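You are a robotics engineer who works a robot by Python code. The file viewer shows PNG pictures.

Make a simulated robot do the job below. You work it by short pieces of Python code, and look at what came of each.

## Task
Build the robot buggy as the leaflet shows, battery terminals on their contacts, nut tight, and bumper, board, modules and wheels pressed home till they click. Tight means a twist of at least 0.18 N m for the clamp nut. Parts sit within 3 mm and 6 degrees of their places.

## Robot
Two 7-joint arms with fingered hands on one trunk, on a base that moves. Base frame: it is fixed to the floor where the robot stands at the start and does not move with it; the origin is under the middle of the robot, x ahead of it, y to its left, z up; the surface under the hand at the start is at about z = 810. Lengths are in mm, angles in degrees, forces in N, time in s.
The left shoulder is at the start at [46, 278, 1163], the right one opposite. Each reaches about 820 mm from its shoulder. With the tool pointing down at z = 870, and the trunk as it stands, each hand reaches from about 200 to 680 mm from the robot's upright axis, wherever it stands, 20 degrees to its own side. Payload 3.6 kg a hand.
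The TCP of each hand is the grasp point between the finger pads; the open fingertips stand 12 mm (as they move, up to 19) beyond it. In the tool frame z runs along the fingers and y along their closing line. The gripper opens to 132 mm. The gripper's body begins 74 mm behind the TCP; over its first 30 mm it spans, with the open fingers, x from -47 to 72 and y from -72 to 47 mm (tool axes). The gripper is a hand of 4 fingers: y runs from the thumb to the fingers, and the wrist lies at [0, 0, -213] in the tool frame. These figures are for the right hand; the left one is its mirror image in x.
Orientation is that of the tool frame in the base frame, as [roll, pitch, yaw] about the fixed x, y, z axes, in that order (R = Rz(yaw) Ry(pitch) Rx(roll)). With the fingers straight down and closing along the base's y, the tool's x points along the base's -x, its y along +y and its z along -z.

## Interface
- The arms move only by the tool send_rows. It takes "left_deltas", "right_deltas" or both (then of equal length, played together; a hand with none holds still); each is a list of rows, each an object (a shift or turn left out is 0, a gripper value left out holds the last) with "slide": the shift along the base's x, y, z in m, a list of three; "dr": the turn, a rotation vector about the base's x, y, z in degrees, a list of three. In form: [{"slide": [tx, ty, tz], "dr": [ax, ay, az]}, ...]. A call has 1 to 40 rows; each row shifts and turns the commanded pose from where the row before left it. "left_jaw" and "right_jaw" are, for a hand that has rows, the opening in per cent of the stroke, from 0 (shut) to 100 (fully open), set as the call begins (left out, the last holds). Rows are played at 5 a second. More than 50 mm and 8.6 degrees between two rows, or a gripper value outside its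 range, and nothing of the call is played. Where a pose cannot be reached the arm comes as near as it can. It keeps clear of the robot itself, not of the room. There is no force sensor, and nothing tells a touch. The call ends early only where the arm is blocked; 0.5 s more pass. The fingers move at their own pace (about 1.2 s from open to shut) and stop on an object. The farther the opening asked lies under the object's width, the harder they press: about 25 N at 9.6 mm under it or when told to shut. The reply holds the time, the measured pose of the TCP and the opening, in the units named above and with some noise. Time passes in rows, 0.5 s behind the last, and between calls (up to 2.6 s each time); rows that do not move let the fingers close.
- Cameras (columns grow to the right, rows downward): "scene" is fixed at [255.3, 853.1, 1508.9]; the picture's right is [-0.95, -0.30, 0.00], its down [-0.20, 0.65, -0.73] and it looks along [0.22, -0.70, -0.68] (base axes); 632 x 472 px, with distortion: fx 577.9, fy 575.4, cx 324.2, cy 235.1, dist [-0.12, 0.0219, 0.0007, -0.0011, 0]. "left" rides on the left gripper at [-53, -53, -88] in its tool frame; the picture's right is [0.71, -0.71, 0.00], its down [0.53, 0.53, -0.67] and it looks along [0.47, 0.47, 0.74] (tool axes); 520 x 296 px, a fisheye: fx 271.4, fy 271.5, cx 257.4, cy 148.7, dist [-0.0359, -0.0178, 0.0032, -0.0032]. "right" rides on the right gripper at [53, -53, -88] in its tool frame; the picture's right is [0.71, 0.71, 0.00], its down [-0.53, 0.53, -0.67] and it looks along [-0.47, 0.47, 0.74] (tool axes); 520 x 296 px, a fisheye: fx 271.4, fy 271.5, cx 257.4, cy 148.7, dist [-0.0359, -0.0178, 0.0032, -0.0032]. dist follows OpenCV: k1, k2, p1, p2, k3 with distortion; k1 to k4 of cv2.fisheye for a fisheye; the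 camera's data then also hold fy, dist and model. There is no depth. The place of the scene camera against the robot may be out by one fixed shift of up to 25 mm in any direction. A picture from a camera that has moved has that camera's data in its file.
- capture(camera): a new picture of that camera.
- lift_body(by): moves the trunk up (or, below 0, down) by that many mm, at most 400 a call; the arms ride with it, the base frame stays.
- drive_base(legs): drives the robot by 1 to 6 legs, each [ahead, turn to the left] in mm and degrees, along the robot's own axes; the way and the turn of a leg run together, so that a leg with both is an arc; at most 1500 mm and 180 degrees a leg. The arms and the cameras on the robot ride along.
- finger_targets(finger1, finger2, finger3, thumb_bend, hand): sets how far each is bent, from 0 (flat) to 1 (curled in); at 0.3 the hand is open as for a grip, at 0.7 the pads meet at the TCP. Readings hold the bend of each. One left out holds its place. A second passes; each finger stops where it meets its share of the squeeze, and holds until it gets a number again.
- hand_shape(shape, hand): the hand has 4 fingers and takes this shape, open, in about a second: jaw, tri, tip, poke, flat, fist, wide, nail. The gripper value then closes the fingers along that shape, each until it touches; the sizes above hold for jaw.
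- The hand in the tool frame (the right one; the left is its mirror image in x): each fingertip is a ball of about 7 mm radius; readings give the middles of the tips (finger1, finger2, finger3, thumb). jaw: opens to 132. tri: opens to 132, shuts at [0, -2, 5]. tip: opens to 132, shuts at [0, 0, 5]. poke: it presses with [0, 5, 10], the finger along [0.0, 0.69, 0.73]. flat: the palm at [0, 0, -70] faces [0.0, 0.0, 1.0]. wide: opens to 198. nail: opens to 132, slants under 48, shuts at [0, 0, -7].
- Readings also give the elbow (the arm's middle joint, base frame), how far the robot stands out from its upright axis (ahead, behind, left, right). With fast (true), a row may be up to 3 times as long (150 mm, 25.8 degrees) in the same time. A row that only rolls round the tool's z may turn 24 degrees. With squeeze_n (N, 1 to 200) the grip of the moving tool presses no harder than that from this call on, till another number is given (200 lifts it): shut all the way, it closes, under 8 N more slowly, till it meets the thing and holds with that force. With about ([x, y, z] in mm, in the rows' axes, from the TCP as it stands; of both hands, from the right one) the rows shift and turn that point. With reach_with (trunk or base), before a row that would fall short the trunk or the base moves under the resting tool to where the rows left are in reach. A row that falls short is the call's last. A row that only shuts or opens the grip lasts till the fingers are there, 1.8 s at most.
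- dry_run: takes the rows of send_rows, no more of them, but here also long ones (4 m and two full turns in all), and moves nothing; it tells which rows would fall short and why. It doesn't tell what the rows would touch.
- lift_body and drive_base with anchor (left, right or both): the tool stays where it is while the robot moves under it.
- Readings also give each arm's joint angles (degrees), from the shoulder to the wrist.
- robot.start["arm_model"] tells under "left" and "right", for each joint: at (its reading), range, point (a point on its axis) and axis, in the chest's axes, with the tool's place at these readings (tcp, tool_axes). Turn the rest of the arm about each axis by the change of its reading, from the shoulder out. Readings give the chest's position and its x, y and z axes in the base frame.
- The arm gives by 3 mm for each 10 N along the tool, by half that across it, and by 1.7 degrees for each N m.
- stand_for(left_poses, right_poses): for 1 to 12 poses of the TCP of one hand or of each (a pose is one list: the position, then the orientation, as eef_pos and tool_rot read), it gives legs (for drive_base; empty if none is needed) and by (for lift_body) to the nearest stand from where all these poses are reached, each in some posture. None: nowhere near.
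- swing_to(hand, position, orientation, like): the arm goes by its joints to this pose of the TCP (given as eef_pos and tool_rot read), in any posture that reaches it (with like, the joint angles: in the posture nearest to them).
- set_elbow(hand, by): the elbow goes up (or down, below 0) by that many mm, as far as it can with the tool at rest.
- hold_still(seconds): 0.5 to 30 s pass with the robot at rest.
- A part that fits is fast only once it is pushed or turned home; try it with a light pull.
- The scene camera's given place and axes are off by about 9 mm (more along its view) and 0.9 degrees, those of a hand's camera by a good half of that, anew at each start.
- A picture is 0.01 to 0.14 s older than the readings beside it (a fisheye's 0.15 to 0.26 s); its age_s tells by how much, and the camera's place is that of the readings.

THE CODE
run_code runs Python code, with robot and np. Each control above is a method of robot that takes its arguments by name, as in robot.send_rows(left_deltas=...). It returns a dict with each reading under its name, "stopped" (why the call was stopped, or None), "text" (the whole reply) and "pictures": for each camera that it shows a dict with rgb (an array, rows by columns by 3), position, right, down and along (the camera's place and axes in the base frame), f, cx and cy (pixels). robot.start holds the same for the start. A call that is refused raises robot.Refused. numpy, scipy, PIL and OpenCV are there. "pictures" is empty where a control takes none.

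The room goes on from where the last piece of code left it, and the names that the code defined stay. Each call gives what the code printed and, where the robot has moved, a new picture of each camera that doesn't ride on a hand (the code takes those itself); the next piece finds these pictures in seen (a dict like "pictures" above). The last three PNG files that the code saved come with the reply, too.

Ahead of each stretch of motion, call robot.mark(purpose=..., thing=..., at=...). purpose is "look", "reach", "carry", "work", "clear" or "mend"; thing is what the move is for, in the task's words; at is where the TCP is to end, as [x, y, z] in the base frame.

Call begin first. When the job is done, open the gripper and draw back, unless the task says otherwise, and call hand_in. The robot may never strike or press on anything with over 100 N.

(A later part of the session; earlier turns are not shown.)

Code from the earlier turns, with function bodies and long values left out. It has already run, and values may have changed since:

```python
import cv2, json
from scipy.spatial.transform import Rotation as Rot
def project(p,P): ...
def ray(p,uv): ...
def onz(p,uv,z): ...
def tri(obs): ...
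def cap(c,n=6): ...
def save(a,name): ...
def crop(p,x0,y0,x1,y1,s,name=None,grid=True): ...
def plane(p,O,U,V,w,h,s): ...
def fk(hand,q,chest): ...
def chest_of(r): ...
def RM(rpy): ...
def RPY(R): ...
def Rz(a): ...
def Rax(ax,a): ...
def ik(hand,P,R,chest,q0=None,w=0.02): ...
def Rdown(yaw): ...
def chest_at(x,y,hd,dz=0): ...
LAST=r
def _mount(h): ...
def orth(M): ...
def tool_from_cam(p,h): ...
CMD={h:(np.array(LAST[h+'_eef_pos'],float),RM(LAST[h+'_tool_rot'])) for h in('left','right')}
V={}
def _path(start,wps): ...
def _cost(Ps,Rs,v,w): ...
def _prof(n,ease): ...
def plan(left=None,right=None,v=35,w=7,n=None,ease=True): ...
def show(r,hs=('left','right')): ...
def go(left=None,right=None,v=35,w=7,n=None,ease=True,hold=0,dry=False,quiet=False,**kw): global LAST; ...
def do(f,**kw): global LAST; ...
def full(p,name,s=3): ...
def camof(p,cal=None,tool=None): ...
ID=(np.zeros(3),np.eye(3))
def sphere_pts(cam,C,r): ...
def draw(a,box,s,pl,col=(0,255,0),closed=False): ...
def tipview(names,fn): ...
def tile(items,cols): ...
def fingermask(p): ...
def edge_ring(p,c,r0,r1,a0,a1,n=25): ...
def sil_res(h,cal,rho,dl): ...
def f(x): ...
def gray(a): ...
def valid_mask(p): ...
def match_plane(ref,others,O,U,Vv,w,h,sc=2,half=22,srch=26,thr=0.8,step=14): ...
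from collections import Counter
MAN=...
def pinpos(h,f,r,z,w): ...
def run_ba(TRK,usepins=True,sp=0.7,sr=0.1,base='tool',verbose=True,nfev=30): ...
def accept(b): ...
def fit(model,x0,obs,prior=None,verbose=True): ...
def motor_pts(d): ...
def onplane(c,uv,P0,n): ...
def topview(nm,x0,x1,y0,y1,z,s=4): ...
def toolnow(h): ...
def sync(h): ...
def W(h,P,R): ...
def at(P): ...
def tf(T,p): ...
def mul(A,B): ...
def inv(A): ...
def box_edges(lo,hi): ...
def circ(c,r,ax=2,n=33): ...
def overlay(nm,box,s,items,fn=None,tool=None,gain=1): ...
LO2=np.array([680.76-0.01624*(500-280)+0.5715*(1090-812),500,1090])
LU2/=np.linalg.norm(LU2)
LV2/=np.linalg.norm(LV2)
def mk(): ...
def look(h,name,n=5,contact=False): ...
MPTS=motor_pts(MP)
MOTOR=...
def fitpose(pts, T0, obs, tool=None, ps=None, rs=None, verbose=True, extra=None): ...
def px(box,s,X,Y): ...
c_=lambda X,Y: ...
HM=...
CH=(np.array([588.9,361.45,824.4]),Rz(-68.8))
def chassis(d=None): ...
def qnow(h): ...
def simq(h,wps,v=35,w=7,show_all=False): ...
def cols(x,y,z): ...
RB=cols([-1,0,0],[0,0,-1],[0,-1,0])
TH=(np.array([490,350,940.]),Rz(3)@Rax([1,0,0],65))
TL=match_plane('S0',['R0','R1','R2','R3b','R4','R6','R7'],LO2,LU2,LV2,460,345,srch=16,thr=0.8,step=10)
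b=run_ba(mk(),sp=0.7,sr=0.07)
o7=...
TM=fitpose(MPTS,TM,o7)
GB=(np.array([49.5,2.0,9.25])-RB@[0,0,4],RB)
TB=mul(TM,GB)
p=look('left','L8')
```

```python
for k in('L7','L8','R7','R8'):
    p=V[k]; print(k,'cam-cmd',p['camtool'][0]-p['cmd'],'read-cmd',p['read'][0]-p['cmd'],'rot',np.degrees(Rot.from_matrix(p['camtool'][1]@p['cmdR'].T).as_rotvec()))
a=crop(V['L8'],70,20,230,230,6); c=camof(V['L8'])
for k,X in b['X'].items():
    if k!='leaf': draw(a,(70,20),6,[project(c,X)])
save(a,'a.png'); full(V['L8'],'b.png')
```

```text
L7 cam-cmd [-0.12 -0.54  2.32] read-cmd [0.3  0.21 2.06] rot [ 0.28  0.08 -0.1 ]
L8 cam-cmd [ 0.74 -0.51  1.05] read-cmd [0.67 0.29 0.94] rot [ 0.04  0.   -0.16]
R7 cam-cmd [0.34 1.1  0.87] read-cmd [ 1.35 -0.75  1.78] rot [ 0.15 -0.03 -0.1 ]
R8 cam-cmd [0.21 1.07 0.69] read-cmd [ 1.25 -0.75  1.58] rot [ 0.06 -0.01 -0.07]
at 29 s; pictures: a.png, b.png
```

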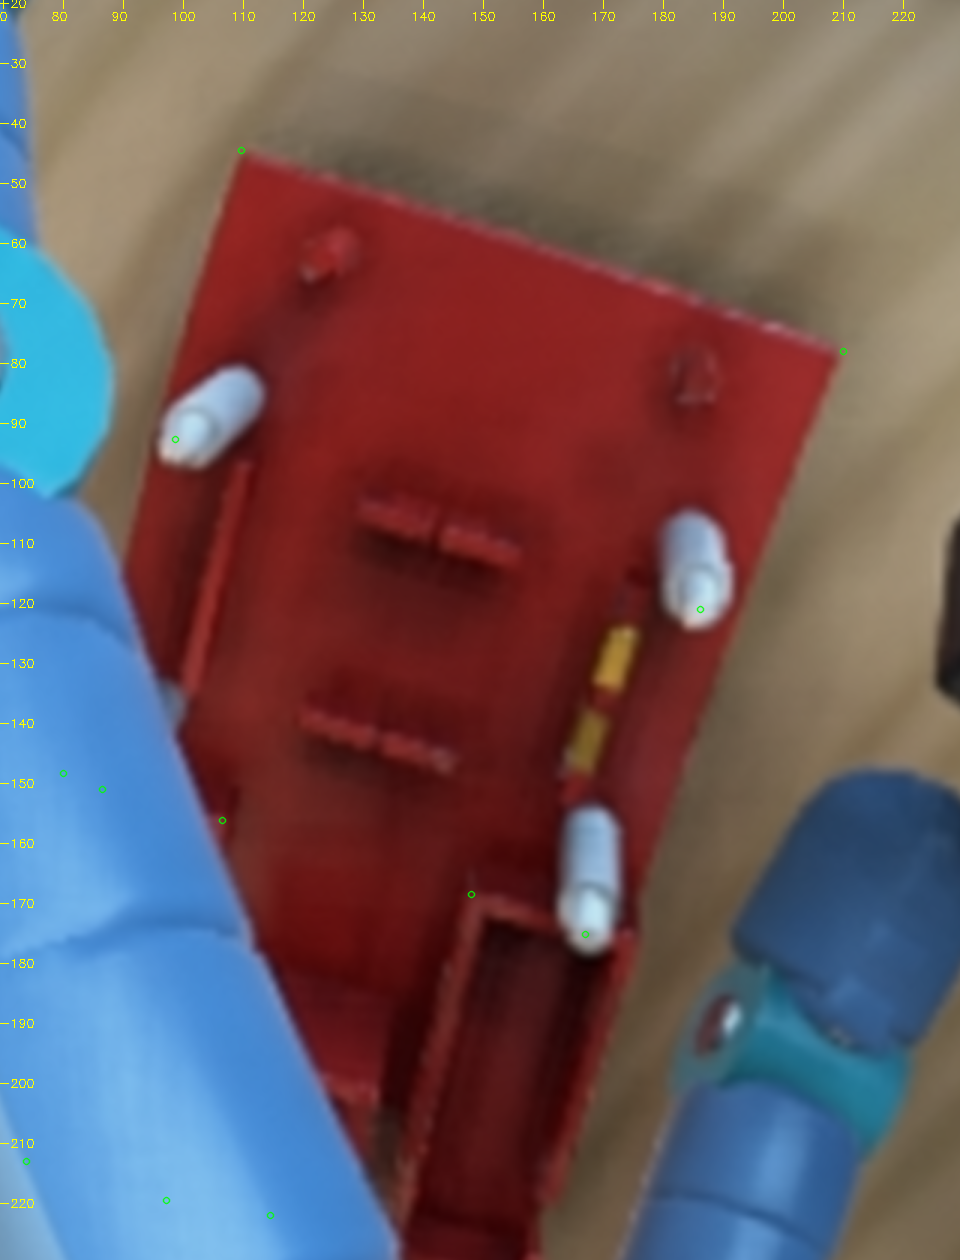

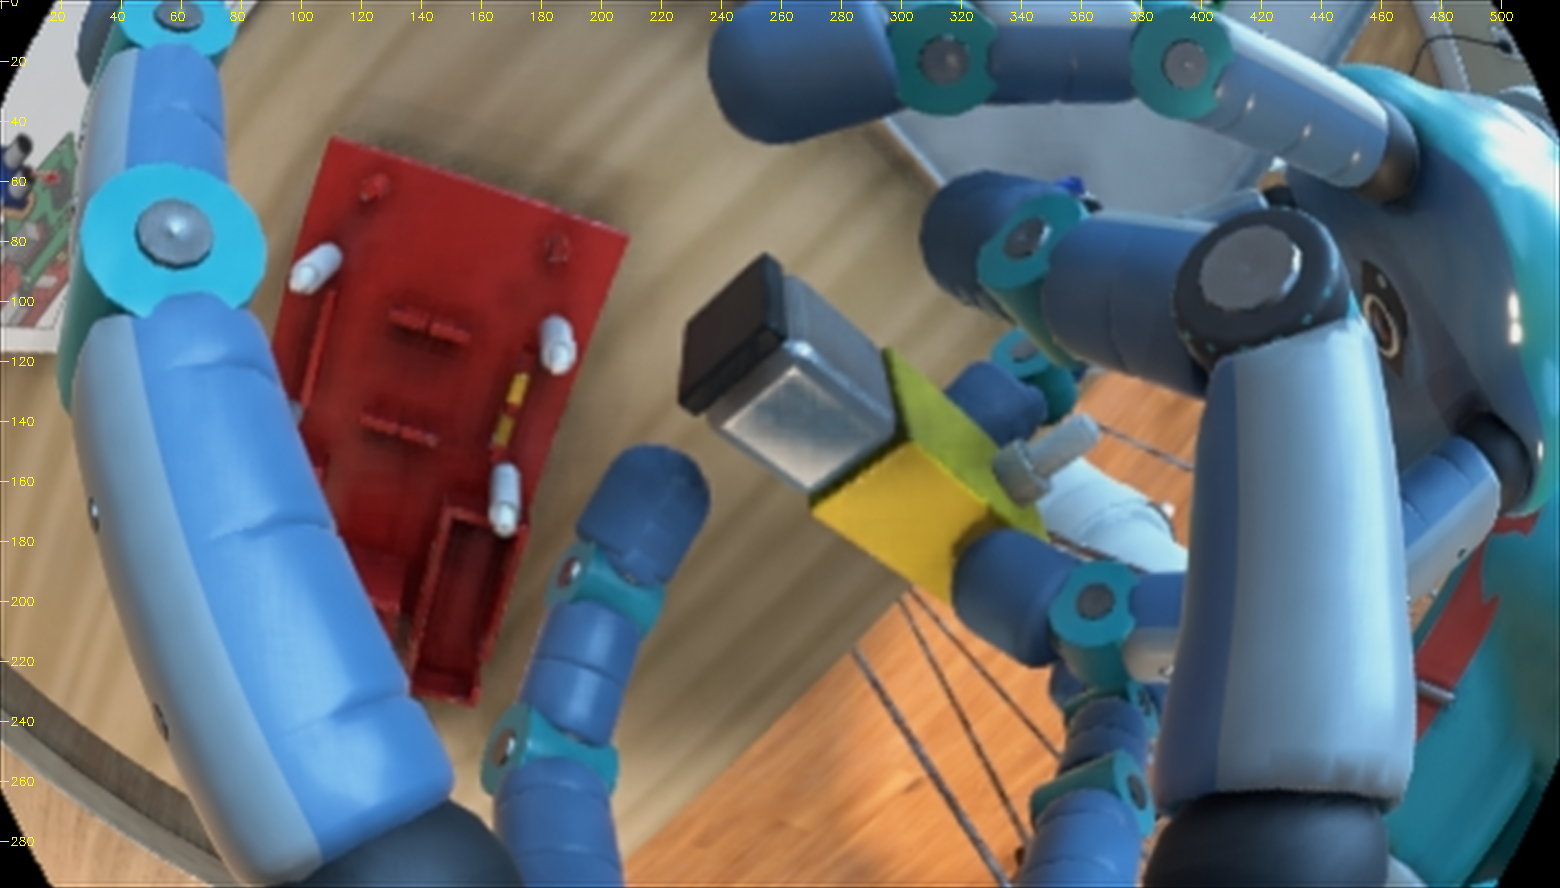

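```python
crop(V['L8'],215,75,375,205,8,'a.png')
o8=[('L8','ft+',(305,146.5)),('L8','fb+',(270,170.5)),('L8','ft-',(295,115)),('L8','sh',(364,141.5),1.2),('L8','rt+',(349,179),1.2)]
TM8=fitpose(MPTS,TM,o7[:4]+o8,rs=[1.5]*3)
print(tf(mul(inv(TM8),V['L8']['tool']),V['L8']['tips']))
TM9=fitpose(MPTS,TM,o7+o8)
print(tf(mul(inv(TM9),V['L8']['tool']),V['L8']['tips']))
```

```text
d [ 2.02  0.65  2.6   1.23 -2.31  1.69] +- [0.69 0.56 1.26 1.12 1.08 0.76]
res [('ft+', [-0.7, 2.0]), ('fb+', [-0.7, 2.6]), ('rb+', [-1.3, 0.6]), ('ft-', [-1.5, 0.4]), ('ft+', [0.4, -1.5]), ('fb+', [0.2, -0.1]), ('ft-', [1.3, -3.3]), ('sh', [0.8, -3.0]), ('rt+', [5.3, 6.1])]
[[143.87   6.49  10.16]
 [ 47.28  -3.8  -20.16]
 [-44.18  12.13   8.21]
 [ 46.97  -3.42  39.05]]
d [ 0.29  0.58  0.16  0.47 -0.77  0.49] +- [0.26 0.31 0.2  0.54 0.43 0.45]
res [('ft+', [-0.9, 2.0]), ('fb+', [-0.5, 1.6]), ('rb+', [-2.0, 0.5]), ('ft-', [-0.5, 1.2]), ('et-', [0.0, 2.4]), ('eb+', [0.5, 1.1]), ('rb-', [-0.1, 0.2]), ('rb+', [0.9, 0.2]), ('rt+', [-0.0, 0.5]), ('ft+', [0.4, 0.1]), ('sh', [0.4, -0.7]), ('rt-', [-1.3, -0.1]), ('et+', [1.2, 0.9]), ('ft+', [-0.2, -3.7]), ('fb+', [0.5, -3.6]), ('ft-', [2.5, -3.7]), ('sh', [-0.2, -2.5]), ('rt+', [3.8, 5.6])]
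[[145.41  13.44  10.24]
 [ 49.     0.22 -19.5 ]
 [-42.73  12.71   9.72]
 [ 49.12  -0.09  39.71]]
at 29 s; pictures: a.png
```

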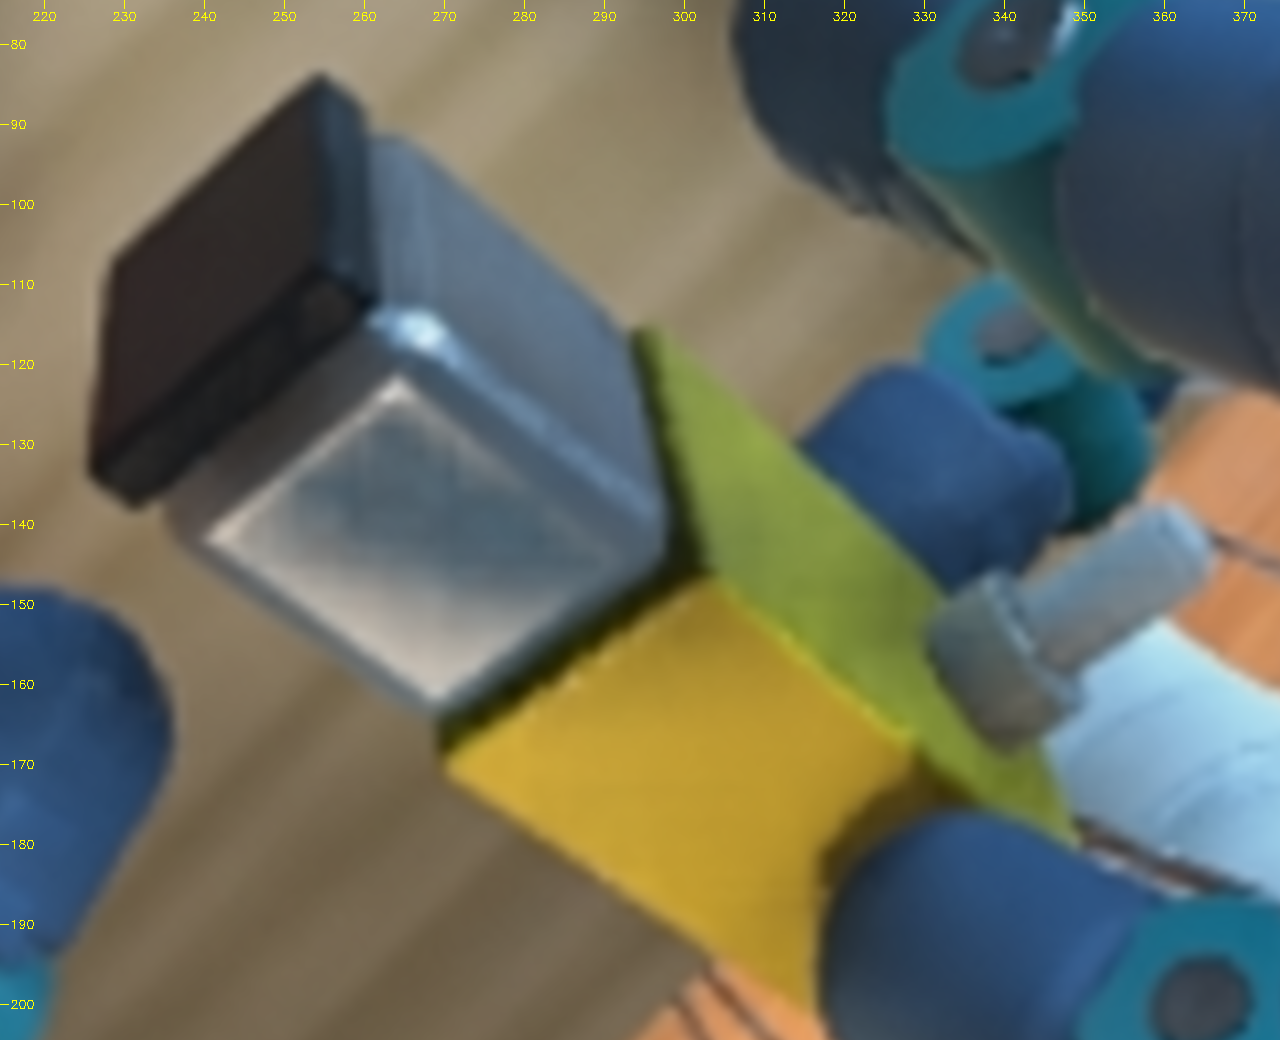

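```python
def flow(a,b,pts,win=15):
    g=lambda p: cv2.cvtColor(np.clip(V[p]['rgb'],0,255).astype(np.uint8),cv2.COLOR_RGB2GRAY)
    q,st,_=cv2.calcOpticalFlowPyrLK(g(a),g(b),np.array(pts,np.float32).reshape(-1,1,2),None,winSize=(win,win),maxLevel=2); return q.reshape(-1,2)
ks=[k for k in MAN if 'R7' in MAN[k]]; q=flow('R7','R8',[MAN[k]['R7'] for k in ks]); print(q-np.array([MAN[k]['R7'] for k in ks]))
for k,u in zip(ks,q): MAN[k]['R8']=tuple(u); del MAN[k]['R7']
for k,uv in dict(pFL=(109.8,44.3),pFR=(210,78),FL=(99.7,92.5),FR=(186,120),RR=(167.3,174),rfi=(148.3,168.8),rro=(158.8,235)).items(): MAN[k]['L8']=uv
TL=match_plane('S0',['R0','R1','R2','R3b','R4','R6','R8'],LO2,LU2,LV2,460,345,srch=16,thr=0.8,step=10)
b=run_ba(mk(),sp=0.7,sr=0.07); accept(b)
o8=[('L8','ft+',(303.5,146.3)),('L8','fb+',(269.3,170.3)),('L8','ft-',(296.3,114.3)),('L8','sh',(363.5,141.5),1.2),('L8','et-',(254.5,82.5),1.5),('L8','eb+',(224.5,133.5),1.5),('L8','et+',(254.3,109),1.5)]
q=flow('R7','R8',[o[2] for o in o7[6:]],11); print(q-np.array([o[2] for o in o7[6:]]))
TM8=fitpose(MPTS,TM,o8+[('R8',)+o[1:] for o in o7[6:]])
print(tf(mul(inv(TM8),V['L8']['tool2']),V['L8']['tips']))
save(np.hstack([overlay('L8',(170,70,370,230),5,[(TM8,MOTOR)]),overlay('R8',(130,70,310,230),5,[(TM8,MOTOR)])]),'c.png')
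```

```text
[[-1.76 -0.78]
 [-1.79 -0.17]
 [-2.48 -0.43]
 [-1.75 -0.28]
 [-2.   -0.84]
 [-1.82 -0.04]]
right [-0.87  4.26  1.77 -0.02 -0.22  0.02] +- [0.37 0.33 0.66 0.09 0.08 0.06]
left [ 3.43  8.89  4.12  0.06 -0.07  0.23] +- [0.47 0.39 0.7  0.16 0.16 0.11]
scene [ -2.43 -12.69 -21.84  -0.48   0.17   1.24] +- [1.51 1.55 1.63 0.1  0.12 0.08]
leaf [679.44  -0.02   0.58] pins [ 68.29 -14.79   6.94  58.33 -40.36   6.98   7.32  73.32   3.17] pin rms 0.3670950070240568
L0 1 med 0.17 [-0.11  0.04  0.05  0.    0.01  0.  ]
L2 1 med 0.15 [ 0.06 -0.12 -0.09 -0.01 -0.    0.  ]
L3 11 med 0.20 [-0.54  0.11  0.68  0.01  0.02  0.01]
L7 12 med 0.24 [ 0.53  0.57 -0.31  0.01 -0.01  0.01]
L8 7 med 0.12 [ 0.04  0.38  0.24  0.01 -0.   -0.01]
R0 99 med 0.06 [-0.4   0.01  0.9   0.   -0.01  0.01]
R1 132 med 0.03 [ 0.28 -1.35 -0.67  0.02  0.01 -0.05]
R2 133 med 0.03 [-0.42  0.49 -0.14  0.   -0.01  0.02]
R3 7 med 0.14 [-0.15  0.04 -0.26  0.   -0.   -0.01]
R3b 36 med 0.03 [ 0.02  0.17 -0.12  0.02 -0.   -0.02]
R4 13 med 0.05 [ 0.33  0.25  1.06 -0.03 -0.01  0.05]
R6 40 med 0.03 [ 0.24 -0.85 -1.44 -0.04  0.03 -0.04]
R8 72 med 0.04 [ 0.12  0.29  0.12  0.02 -0.02  0.01]
S0 226 med 0.04 
[[ -0.08   0.2 ]
 [  0.19  -0.05]
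 [ -1.37   0.57]
 [-10.35 -28.54]
 [ -0.07  -0.06]
 [  0.13  -0.24]
 [  0.29  -0.  ]]
d [ 0.08  1.82 -0.04  0.24 -0.29  0.4 ] +- [0.26 0.31 0.19 0.5  0.37 0.37]
res [('ft+', [-0.5, -0.3]), ('fb+', [-0.5, -0.4]), ('ft-', [0.1, -0.1]), ('sh', [-0.7, 0.6]), ('et-', [1.5, 0.7]), ('eb+', [1.2, 1.7]), ('et+', [2.0, -0.2]), ('rb-', [0.0, 0.2]), ('rb+', [0.8, 0.1]), ('rt+', [-0.1, 0.6]), ('ft+', [0.0, -0.4]), ('sh', [0.5, -0.6]), ('rt-', [-1.2, 0.2]), ('et+', [0.7, 0.2])]
[[145.46  14.68  11.62]
 [ 49.24   0.74 -18.4 ]
 [-42.67  12.35  10.63]
 [ 49.22   0.22  40.8 ]]
at 29 s; pictures: c.png
```

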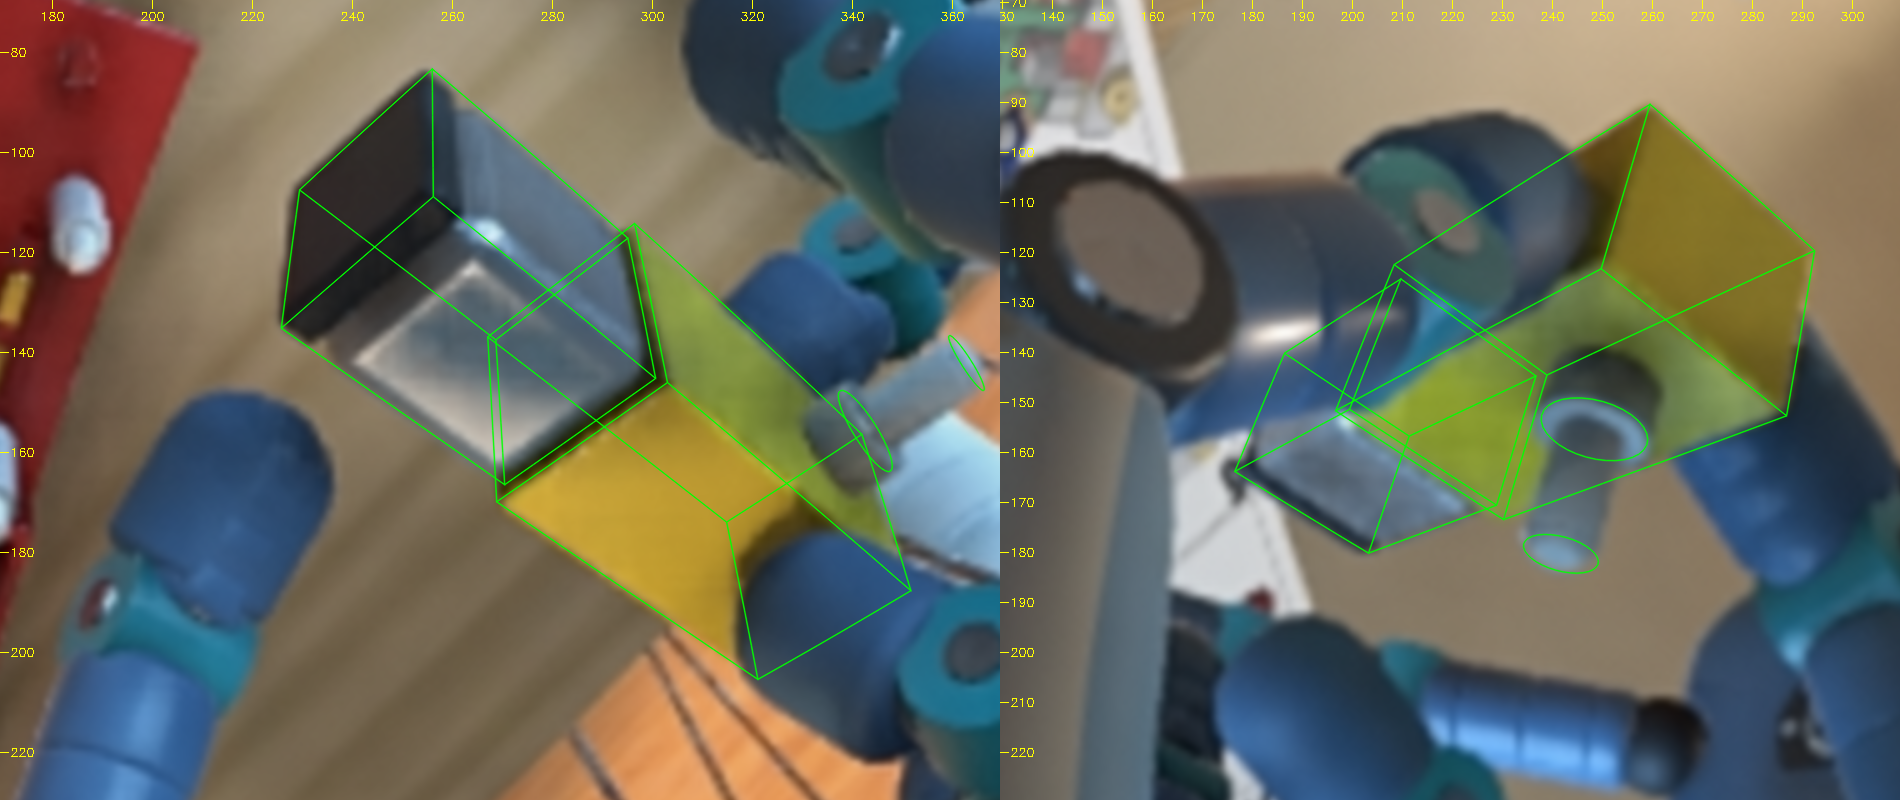

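```python
P,R=CMD['left']
go(left=[(P+TM8[1]@[0,1.5,-1.7],R)],n=1,hold=1)
go(left=[CMD['left']],n=1,hold=4,left_jaw=0,squeeze_n=25); print(LAST['left_fingertips'],LAST['right_fingertips'])
look('left','L9'); 
overlay('L9',(170,60,400,230),6,[(TM8,MOTOR)],'a.png');
```

```text
left: pos [538.4 345.5 951.2] err [ 0.02 -0.97  2.59] rot err [ 0.13  0.08 -0.21] open 46.3 bend [0.06, 0.56, 0.09, 0.56] q [77.8, 29.4, -63.9, 92.1, -90.4, 73.2, -20.9]
left: pos [538.5 345.3 951. ] err [ 0.12 -1.17  2.39] rot err [ 0.13  0.08 -0.21] open 14.8 bend [0.24, 0.67, 0.2, 0.66] q [77.8, 29.4, -63.9, 92.0, -90.5, 73.2, -20.9]
[[-78.9, 0.8, 1.3], [-0.7, 13.3, 4.4], [80.9, 0.3, 2.1], [0.0, -12.1, 3.7]] [[76.2, 0.7, 4.2], [0.1, 15.4, 3.9], [-75.2, -0.4, 3.8], [-0.1, -12.3, 4.9]]
at 32 s; pictures: scene, a.png
```

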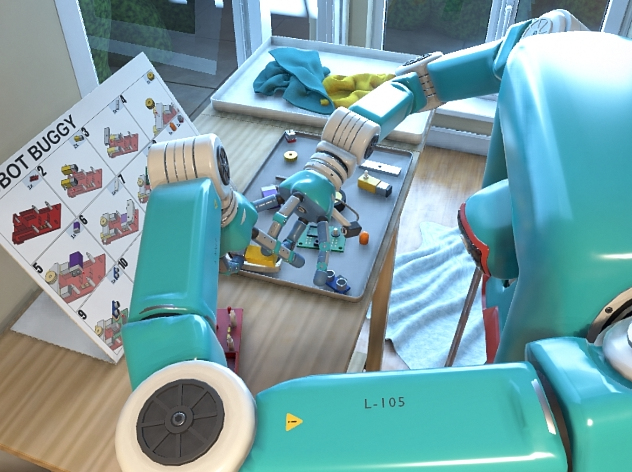

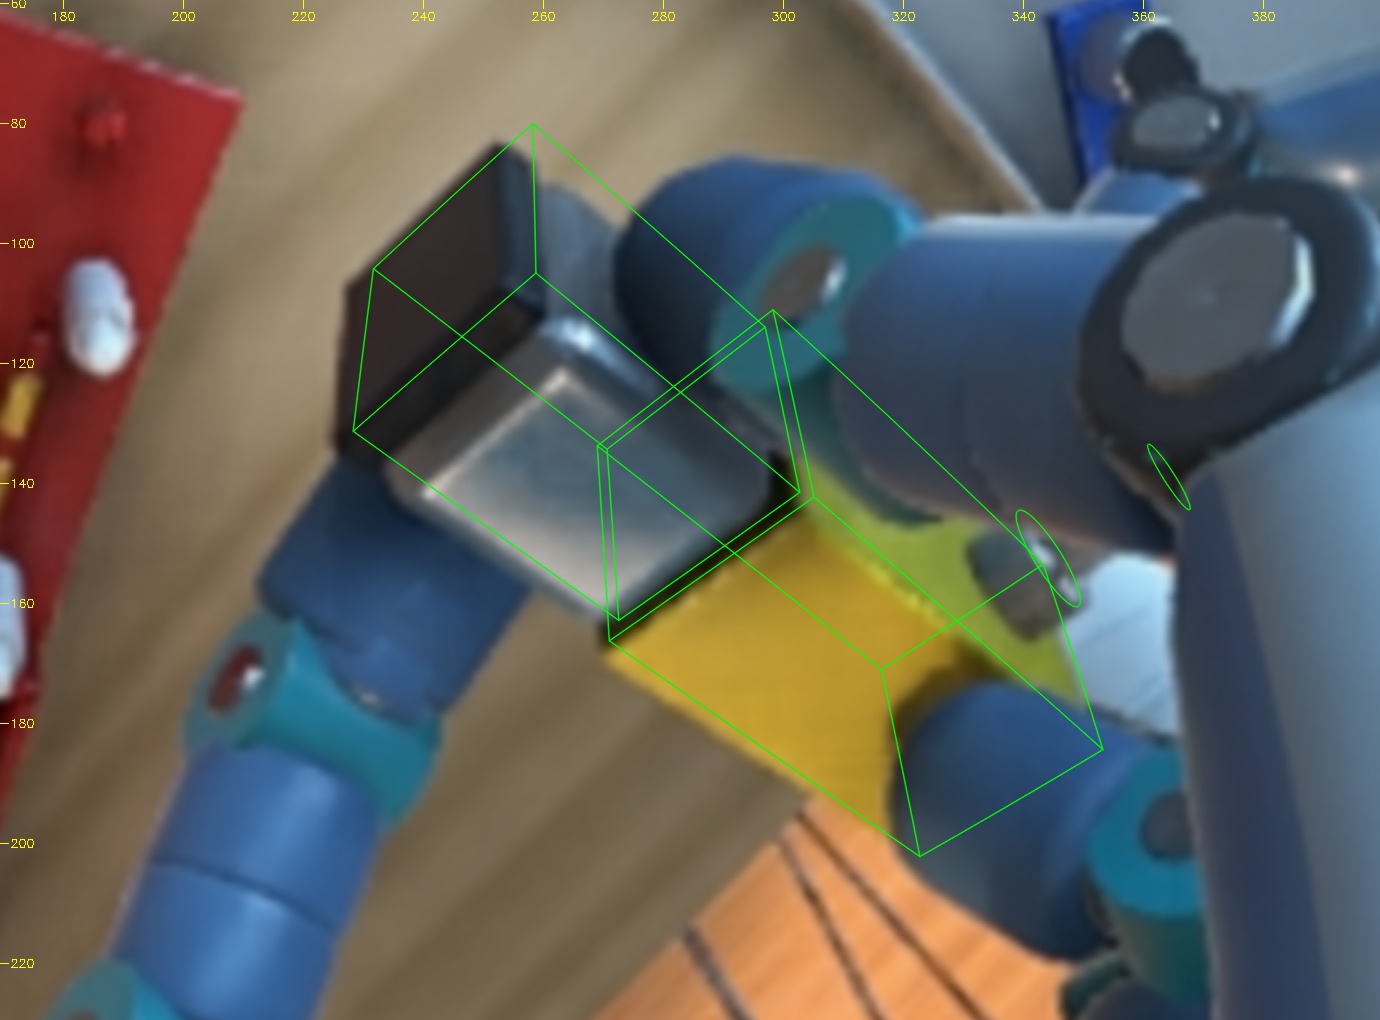

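```python
robot.mark(purpose='clear',thing='motor',at=at(CMD['right'][0]+TM8[1]@[0,0,50]))
go(right=[CMD['right']],n=1,hold=1,right_jaw=28); print(LAST['right_fingertips'])
P,R=CMD['right']
go(right=[(P+TM8[1]@[-3,0,55],R)],v=20,hold=2)
look('left','L10'); look('right','R10'); print(LAST['left_fingertips'],LAST['left_opening'])
overlay('L10',(170,60,400,230),6,[(TM8,MOTOR)],'a.png'); full(V['R10'],'b.png')
```

```text
right: pos [498.6 330.8 945.5] err [ 1.25 -0.85  1.58] rot err [ 0.04  0.   -0.06] open 38.3 bend [0.12, 0.59, 0.07, 0.58] q [36.6, 48.8, -51.0, 128.1, 46.2, -33.5, 4.6]
[[88.9, -0.5, -3.0], [0.5, 24.5, 5.0], [-94.6, -0.1, -8.3], [-0.9, -24.7, 5.0]]
right: pos [498.3 281.9 967.9] err [0.55 0.35 1.09] rot err [ 0.04  0.   -0.06] open 38.0 bend [0.09, 0.59, 0.06, 0.58] q [36.6, 61.4, -49.1, 133.0, 55.8, -27.5, 2.1]
[[-75.3, -0.2, 3.0], [-0.7, 13.3, 4.4], [80.9, 0.3, 2.1], [0.0, -12.1, 3.7]] 14.8
at 35 s; pictures: scene, a.png, b.png
```

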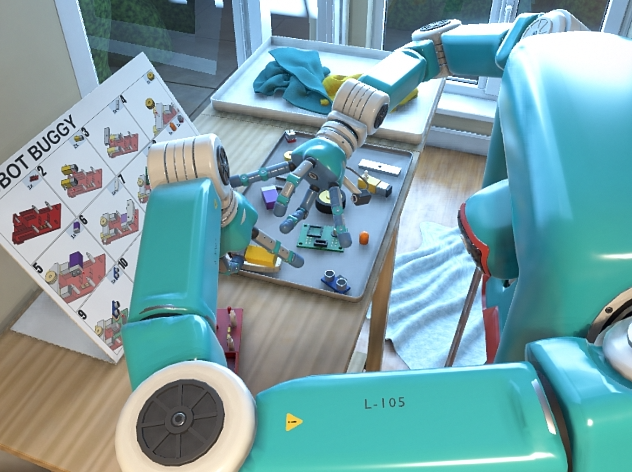

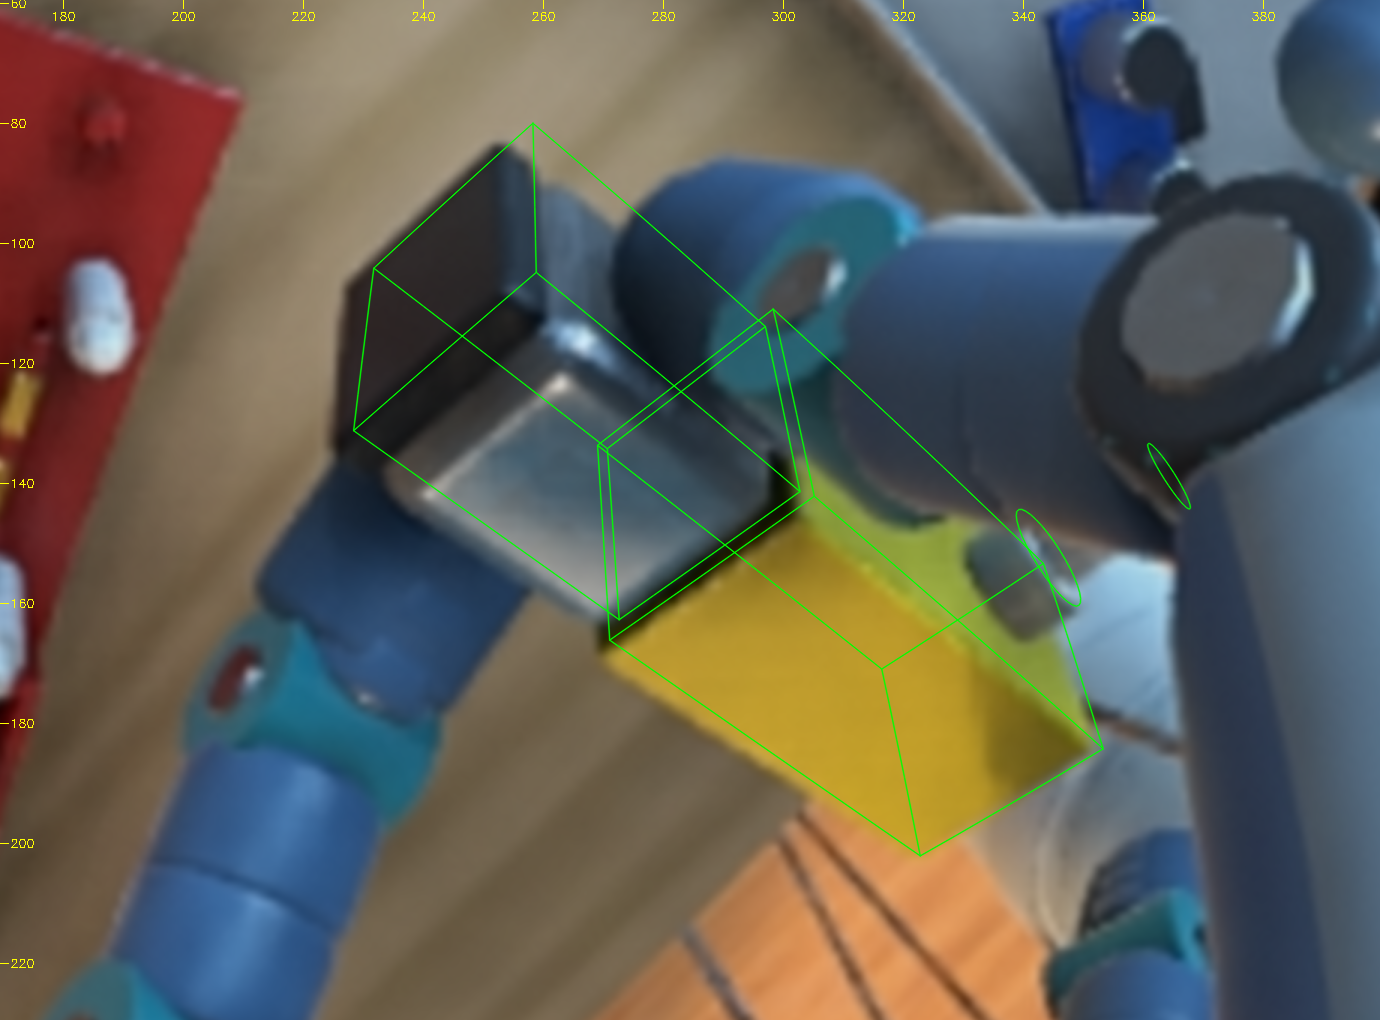

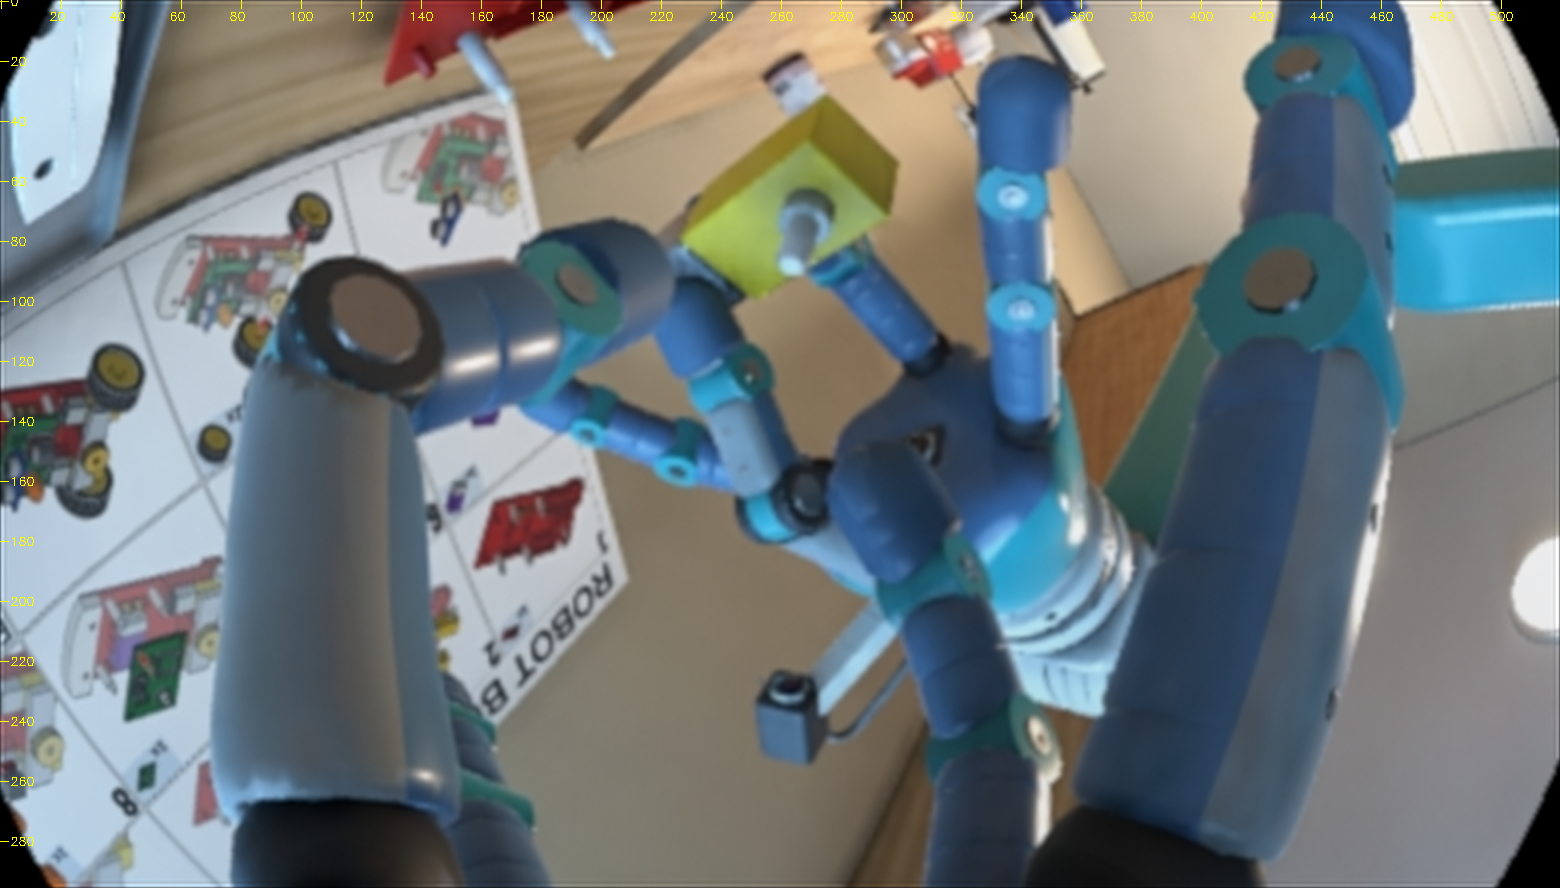

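```python
save(np.hstack([crop(V['L10'],215,75,365,210,6),crop(V['R10'],210,20,310,110,9)]),'a.png')
def ch_pts(d):
    P={}
    for s_,n in((1,'l'),(-1,'r')):
        N=n.upper()
        P['pF'+N]=(0,s_*d['w'],0); P['F'+N]=(d['sf'],s_*d['sy'],d['sh']); P['R'+N]=(d['sr'],s_*d['sy'],d['sh'])
        P[n+'fo']=(d['pf'],s_*d['po'],d['ph']); P[n+'fi']=(d['pf'],s_*d['pi'],d['ph']); P[n+'ro']=(d['pr'],s_*d['po'],d['ph']); P[n+'ri']=(d['pr'],s_*d['pi'],d['ph'])
    P['stud']=(d['st'],0,d['sth'])
    return {k:np.array([d['x'],d['y'],d['z']])+Rz(d['yaw'])@np.array(v) for k,v in P.items()}
d0=dict(x=588,y=361.5,z=824.4,yaw=-68.8,w=44.5,sf=-32,sr=-77.5,sy=34,sh=33,pf=-87,pr=-156.6,po=44.5,pi=19,ph=12,st=-128.4,sth=42)
ob=[(v,k,uv) for k in ch_pts(d0) for v,uv in MAN[k].items()]
CD=fit(ch_pts,d0,ob,verbose=False); print({k:round(v,2) for k,v in CD.items()})
CH=(np.array([CD['x'],CD['y'],CD['z']]),Rz(CD['yaw']))
save(np.hstack([topview('L3b',470,620,410,540,CD['z']+CD['ph'],6),topview('L7',470,620,410,540,CD['z']+CD['ph'],6)]),'b.png')
def chview(nm,x0,x1,y0,y1,z,s=8,gain=1,T=None):
    T=CH if T is None else T
    q=camof(V[nm]); q['rgb']=255*(np.clip(q['rgb'],0,255)/255.)**gain
    a=plane(q,tf(T,[x1,y1,z]),-T[1][:,1],-T[1][:,0],y1-y0,x1-x0,s).copy()
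    for y in range(int(np.ceil(y0/5))*5,int(y1),5):
        X=int((y1-y)*s); cv2.line(a,(X,0),(X,8),(255,255,0),1)
        if y%10==0: cv2.putText(a,str(y),(X-12,20),0,0.4,(255,255,0),1)
    for x in range(int(np.ceil(x0/5))*5,int(x1),5):
        Y=int((x1-x)*s); cv2.line(a,(0,Y),(8,Y),(255,255,0),1)
        if x%10==0: cv2.putText(a,str(x),(10,Y+4),0,0.4,(255,255,0),1)
    return a
save(np.hstack([chview(n,-170,-70,-55,55,CD['ph'],8,0.6) for n in('L3b','L7')]),'b.png')
TM2=fitpose(MPTS,(np.array([465,-20,814.]),Rz(168)),[('S1','sh',(365.7,170.7)),('S1','rt-',(357.3,179.3)),('S1','ft-',(375.5,185.5)),('S1','ft+',(380.3,179.8)),('S1','rb-',(357.5,186.3)),('S1','fb-',(375,193.3)),('R0','sh',(224.9,19.5)),('R0','rt+',(214.5,15.9)),('R0','rt-',(223.5,28.9)),('R0','ft-',(248.5,13.9))],rs=[.1,.1,30])
print(TM2[0],RPY(TM2[1]))
```

```text
Traceback (most recent call last):
  File "code36", line 12, in <module>
    ob=[(v,k,uv) for k in ch_pts(d0) for v,uv in MAN[k].items()]
                                                 ~~~^^^
KeyError: 'rfo'
at 35 s; pictures: a.png
```

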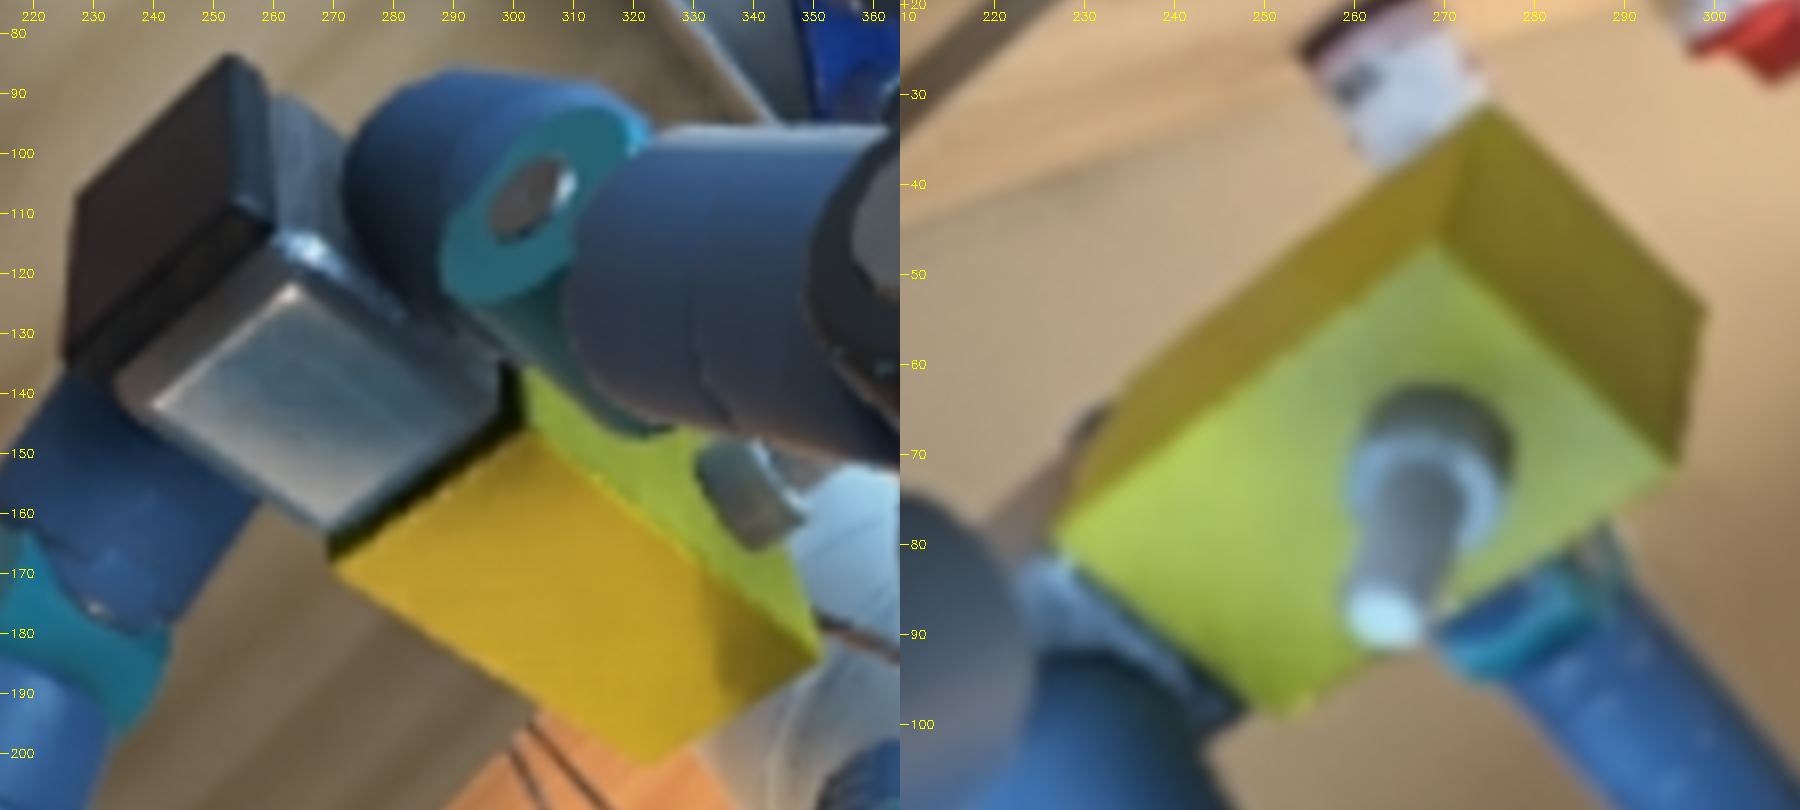

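```python
ob=[(v,k,uv) for k in ch_pts(d0) if k in MAN for v,uv in MAN[k].items()]
CD=fit(ch_pts,d0,ob,verbose=False); print({k:round(float(v),2) for k,v in CD.items()})
CH=(np.array([CD['x'],CD['y'],CD['z']]),Rz(CD['yaw']))
def chview(nm,x0,x1,y0,y1,z,s=8,gain=1,T=None):
    T=CH if T is None else T
    q=camof(V[nm]); q['rgb']=255*(np.clip(q['rgb'],0,255)/255.)**gain
    a=plane(q,tf(T,[x1,y1,z]),-T[1][:,1],-T[1][:,0],y1-y0,x1-x0,s).copy()
    for y in range(int(np.ceil(y0/5))*5,int(y1),5):
        X=int((y1-y)*s); cv2.line(a,(X,0),(X,8),(255,255,0),1)
        if y%10==0: cv2.putText(a,str(y),(X-12,20),0,0.4,(255,255,0),1)
    for x in range(int(np.ceil(x0/5))*5,int(x1),5):
        Y=int((x1-x)*s); cv2.line(a,(0,Y),(8,Y),(255,255,0),1)
        if x%10==0: cv2.putText(a,str(x),(10,Y+4),0,0.4,(255,255,0),1)
    return a
save(np.hstack([chview(n,-170,-70,-55,55,CD['ph'],8,0.6) for n in('L3b','L7')]),'b.png')
TM2=fitpose(MPTS,(np.array([465,-20,814.]),Rz(168)),[('S1','sh',(365.7,170.7)),('S1','rt-',(357.3,179.3)),('S1','ft-',(375.5,185.5)),('S1','ft+',(380.3,179.8)),('S1','rb-',(357.5,186.3)),('S1','fb-',(375,193.3)),('R0','sh',(224.9,19.5)),('R0','rt+',(214.5,15.9)),('R0','rt-',(223.5,28.9)),('R0','ft-',(248.5,13.9))],rs=[.1,.1,30])
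print(TM2[0],RPY(TM2[1]))
l_=lambda X,Y: px((215,75),6,X,Y); r_=lambda X,Y: px((210,20),9,X-900,Y)
oL=[('L10','ft+',l_(527,426)),('L10','fb+',l_(326,566)),('L10','rb+',l_(650,770)),('L10','rt+',l_(824,660)),('L10','et-',l_(230,47),1.5),('L10','eb+',l_(58,358),1.5)]
oR=[('R10','rb-',r_(1487,98)),('R10','rb+',r_(1709,310)),('R10','rt+',r_(1680,466)),('R10','rt-',r_(1437,243)),('R10','ft-',r_(1050,535)),('R10','ft+',r_(1280,722)),('R10','sh',r_(1385,618))]
TM=fitpose(MPTS,TM8,oL+oR)
HB=mul(inv(V['L10']['tool']),TM); print(HB[0],np.degrees(Rot.from_matrix(HB[1]@RB).as_rotvec()),tf(inv(HB),V['L10']['tips']))
HB2=fitpose(MPTS,HB,oL,tool=ID,rs=[1,3,1]); print(tf(inv(HB2),V['L10']['tips']))
```

```text
{'x': 587.74, 'y': 361.54, 'z': 825.07, 'yaw': -69.16, 'w': 44.52, 'sf': -31.54, 'sr': -77.07, 'sy': 33.76, 'sh': 32.01, 'pf': -86.87, 'pr': -156.22, 'po': 44.45, 'pi': 18.92, 'ph': 11.29, 'st': -128.12, 'sth': 40.98}
d [ 4.44 -1.23  0.27  0.   -0.   -1.74] +- [0.47 0.58 0.77 0.1  0.1  1.31]
res [('sh', [0.3, 0.2]), ('rt-', [0.4, -0.4]), ('ft-', [-0.1, 0.0]), ('ft+', [0.6, -0.1]), ('rb-', [-0.2, 0.3]), ('fb-', [-0.2, 0.0]), ('sh', [-0.2, 1.4]), ('rt+', [0.1, 0.0]), ('rt-', [0.3, -0.6]), ('ft-', [-0.4, -0.0])]
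[469.44 -21.23 814.27] [ -0.     0.   166.26]
d [ 0.08  0.6  -0.51 -0.1  -0.8   1.4 ] +- [0.23 0.3  0.22 0.66 0.42 0.38]
res [('ft+', [0.1, -0.4]), ('fb+', [0.2, 0.3]), ('rb+', [-1.1, -0.2]), ('rt+', [-0.1, 0.2]), ('et-', [1.5, 0.8]), ('eb+', [1.1, 2.0]), ('rb-', [0.1, -0.4]), ('rb+', [0.1, -0.1]), ('rt+', [-0.0, 1.1]), ('rt-', [-0.1, 0.4]), ('ft-', [-0.2, 0.1]), ('ft+', [-0.3, -0.4]), ('sh', [-0.1, -0.1])]
[49.5  10.01  7.23] [ 0.08 -1.84 -1.38] [[124.59   0.2   13.22]
 [ 50.33   1.22  -2.08]
 [-31.45   6.13   8.96]
 [ 49.04   1.91  23.3 ]]
d [-0.52 -0.55 -0.64  0.16  0.13 -0.28] +- [0.79 0.49 0.67 0.81 0.76 0.49]
res [('ft+', [-0.1, -0.7]), ('fb+', [-0.1, 0.2]), ('rb+', [-0.7, -0.1]), ('rt+', [0.5, 0.2]), ('et-', [1.0, 0.2]), ('eb+', [0.3, 1.7])]
[[124.    -0.16  13.27]
 [ 49.81   0.71  -2.4 ]
 [-32.03   5.4    8.24]
 [ 48.4    1.34  22.98]]
at 35 s; pictures: b.png
```

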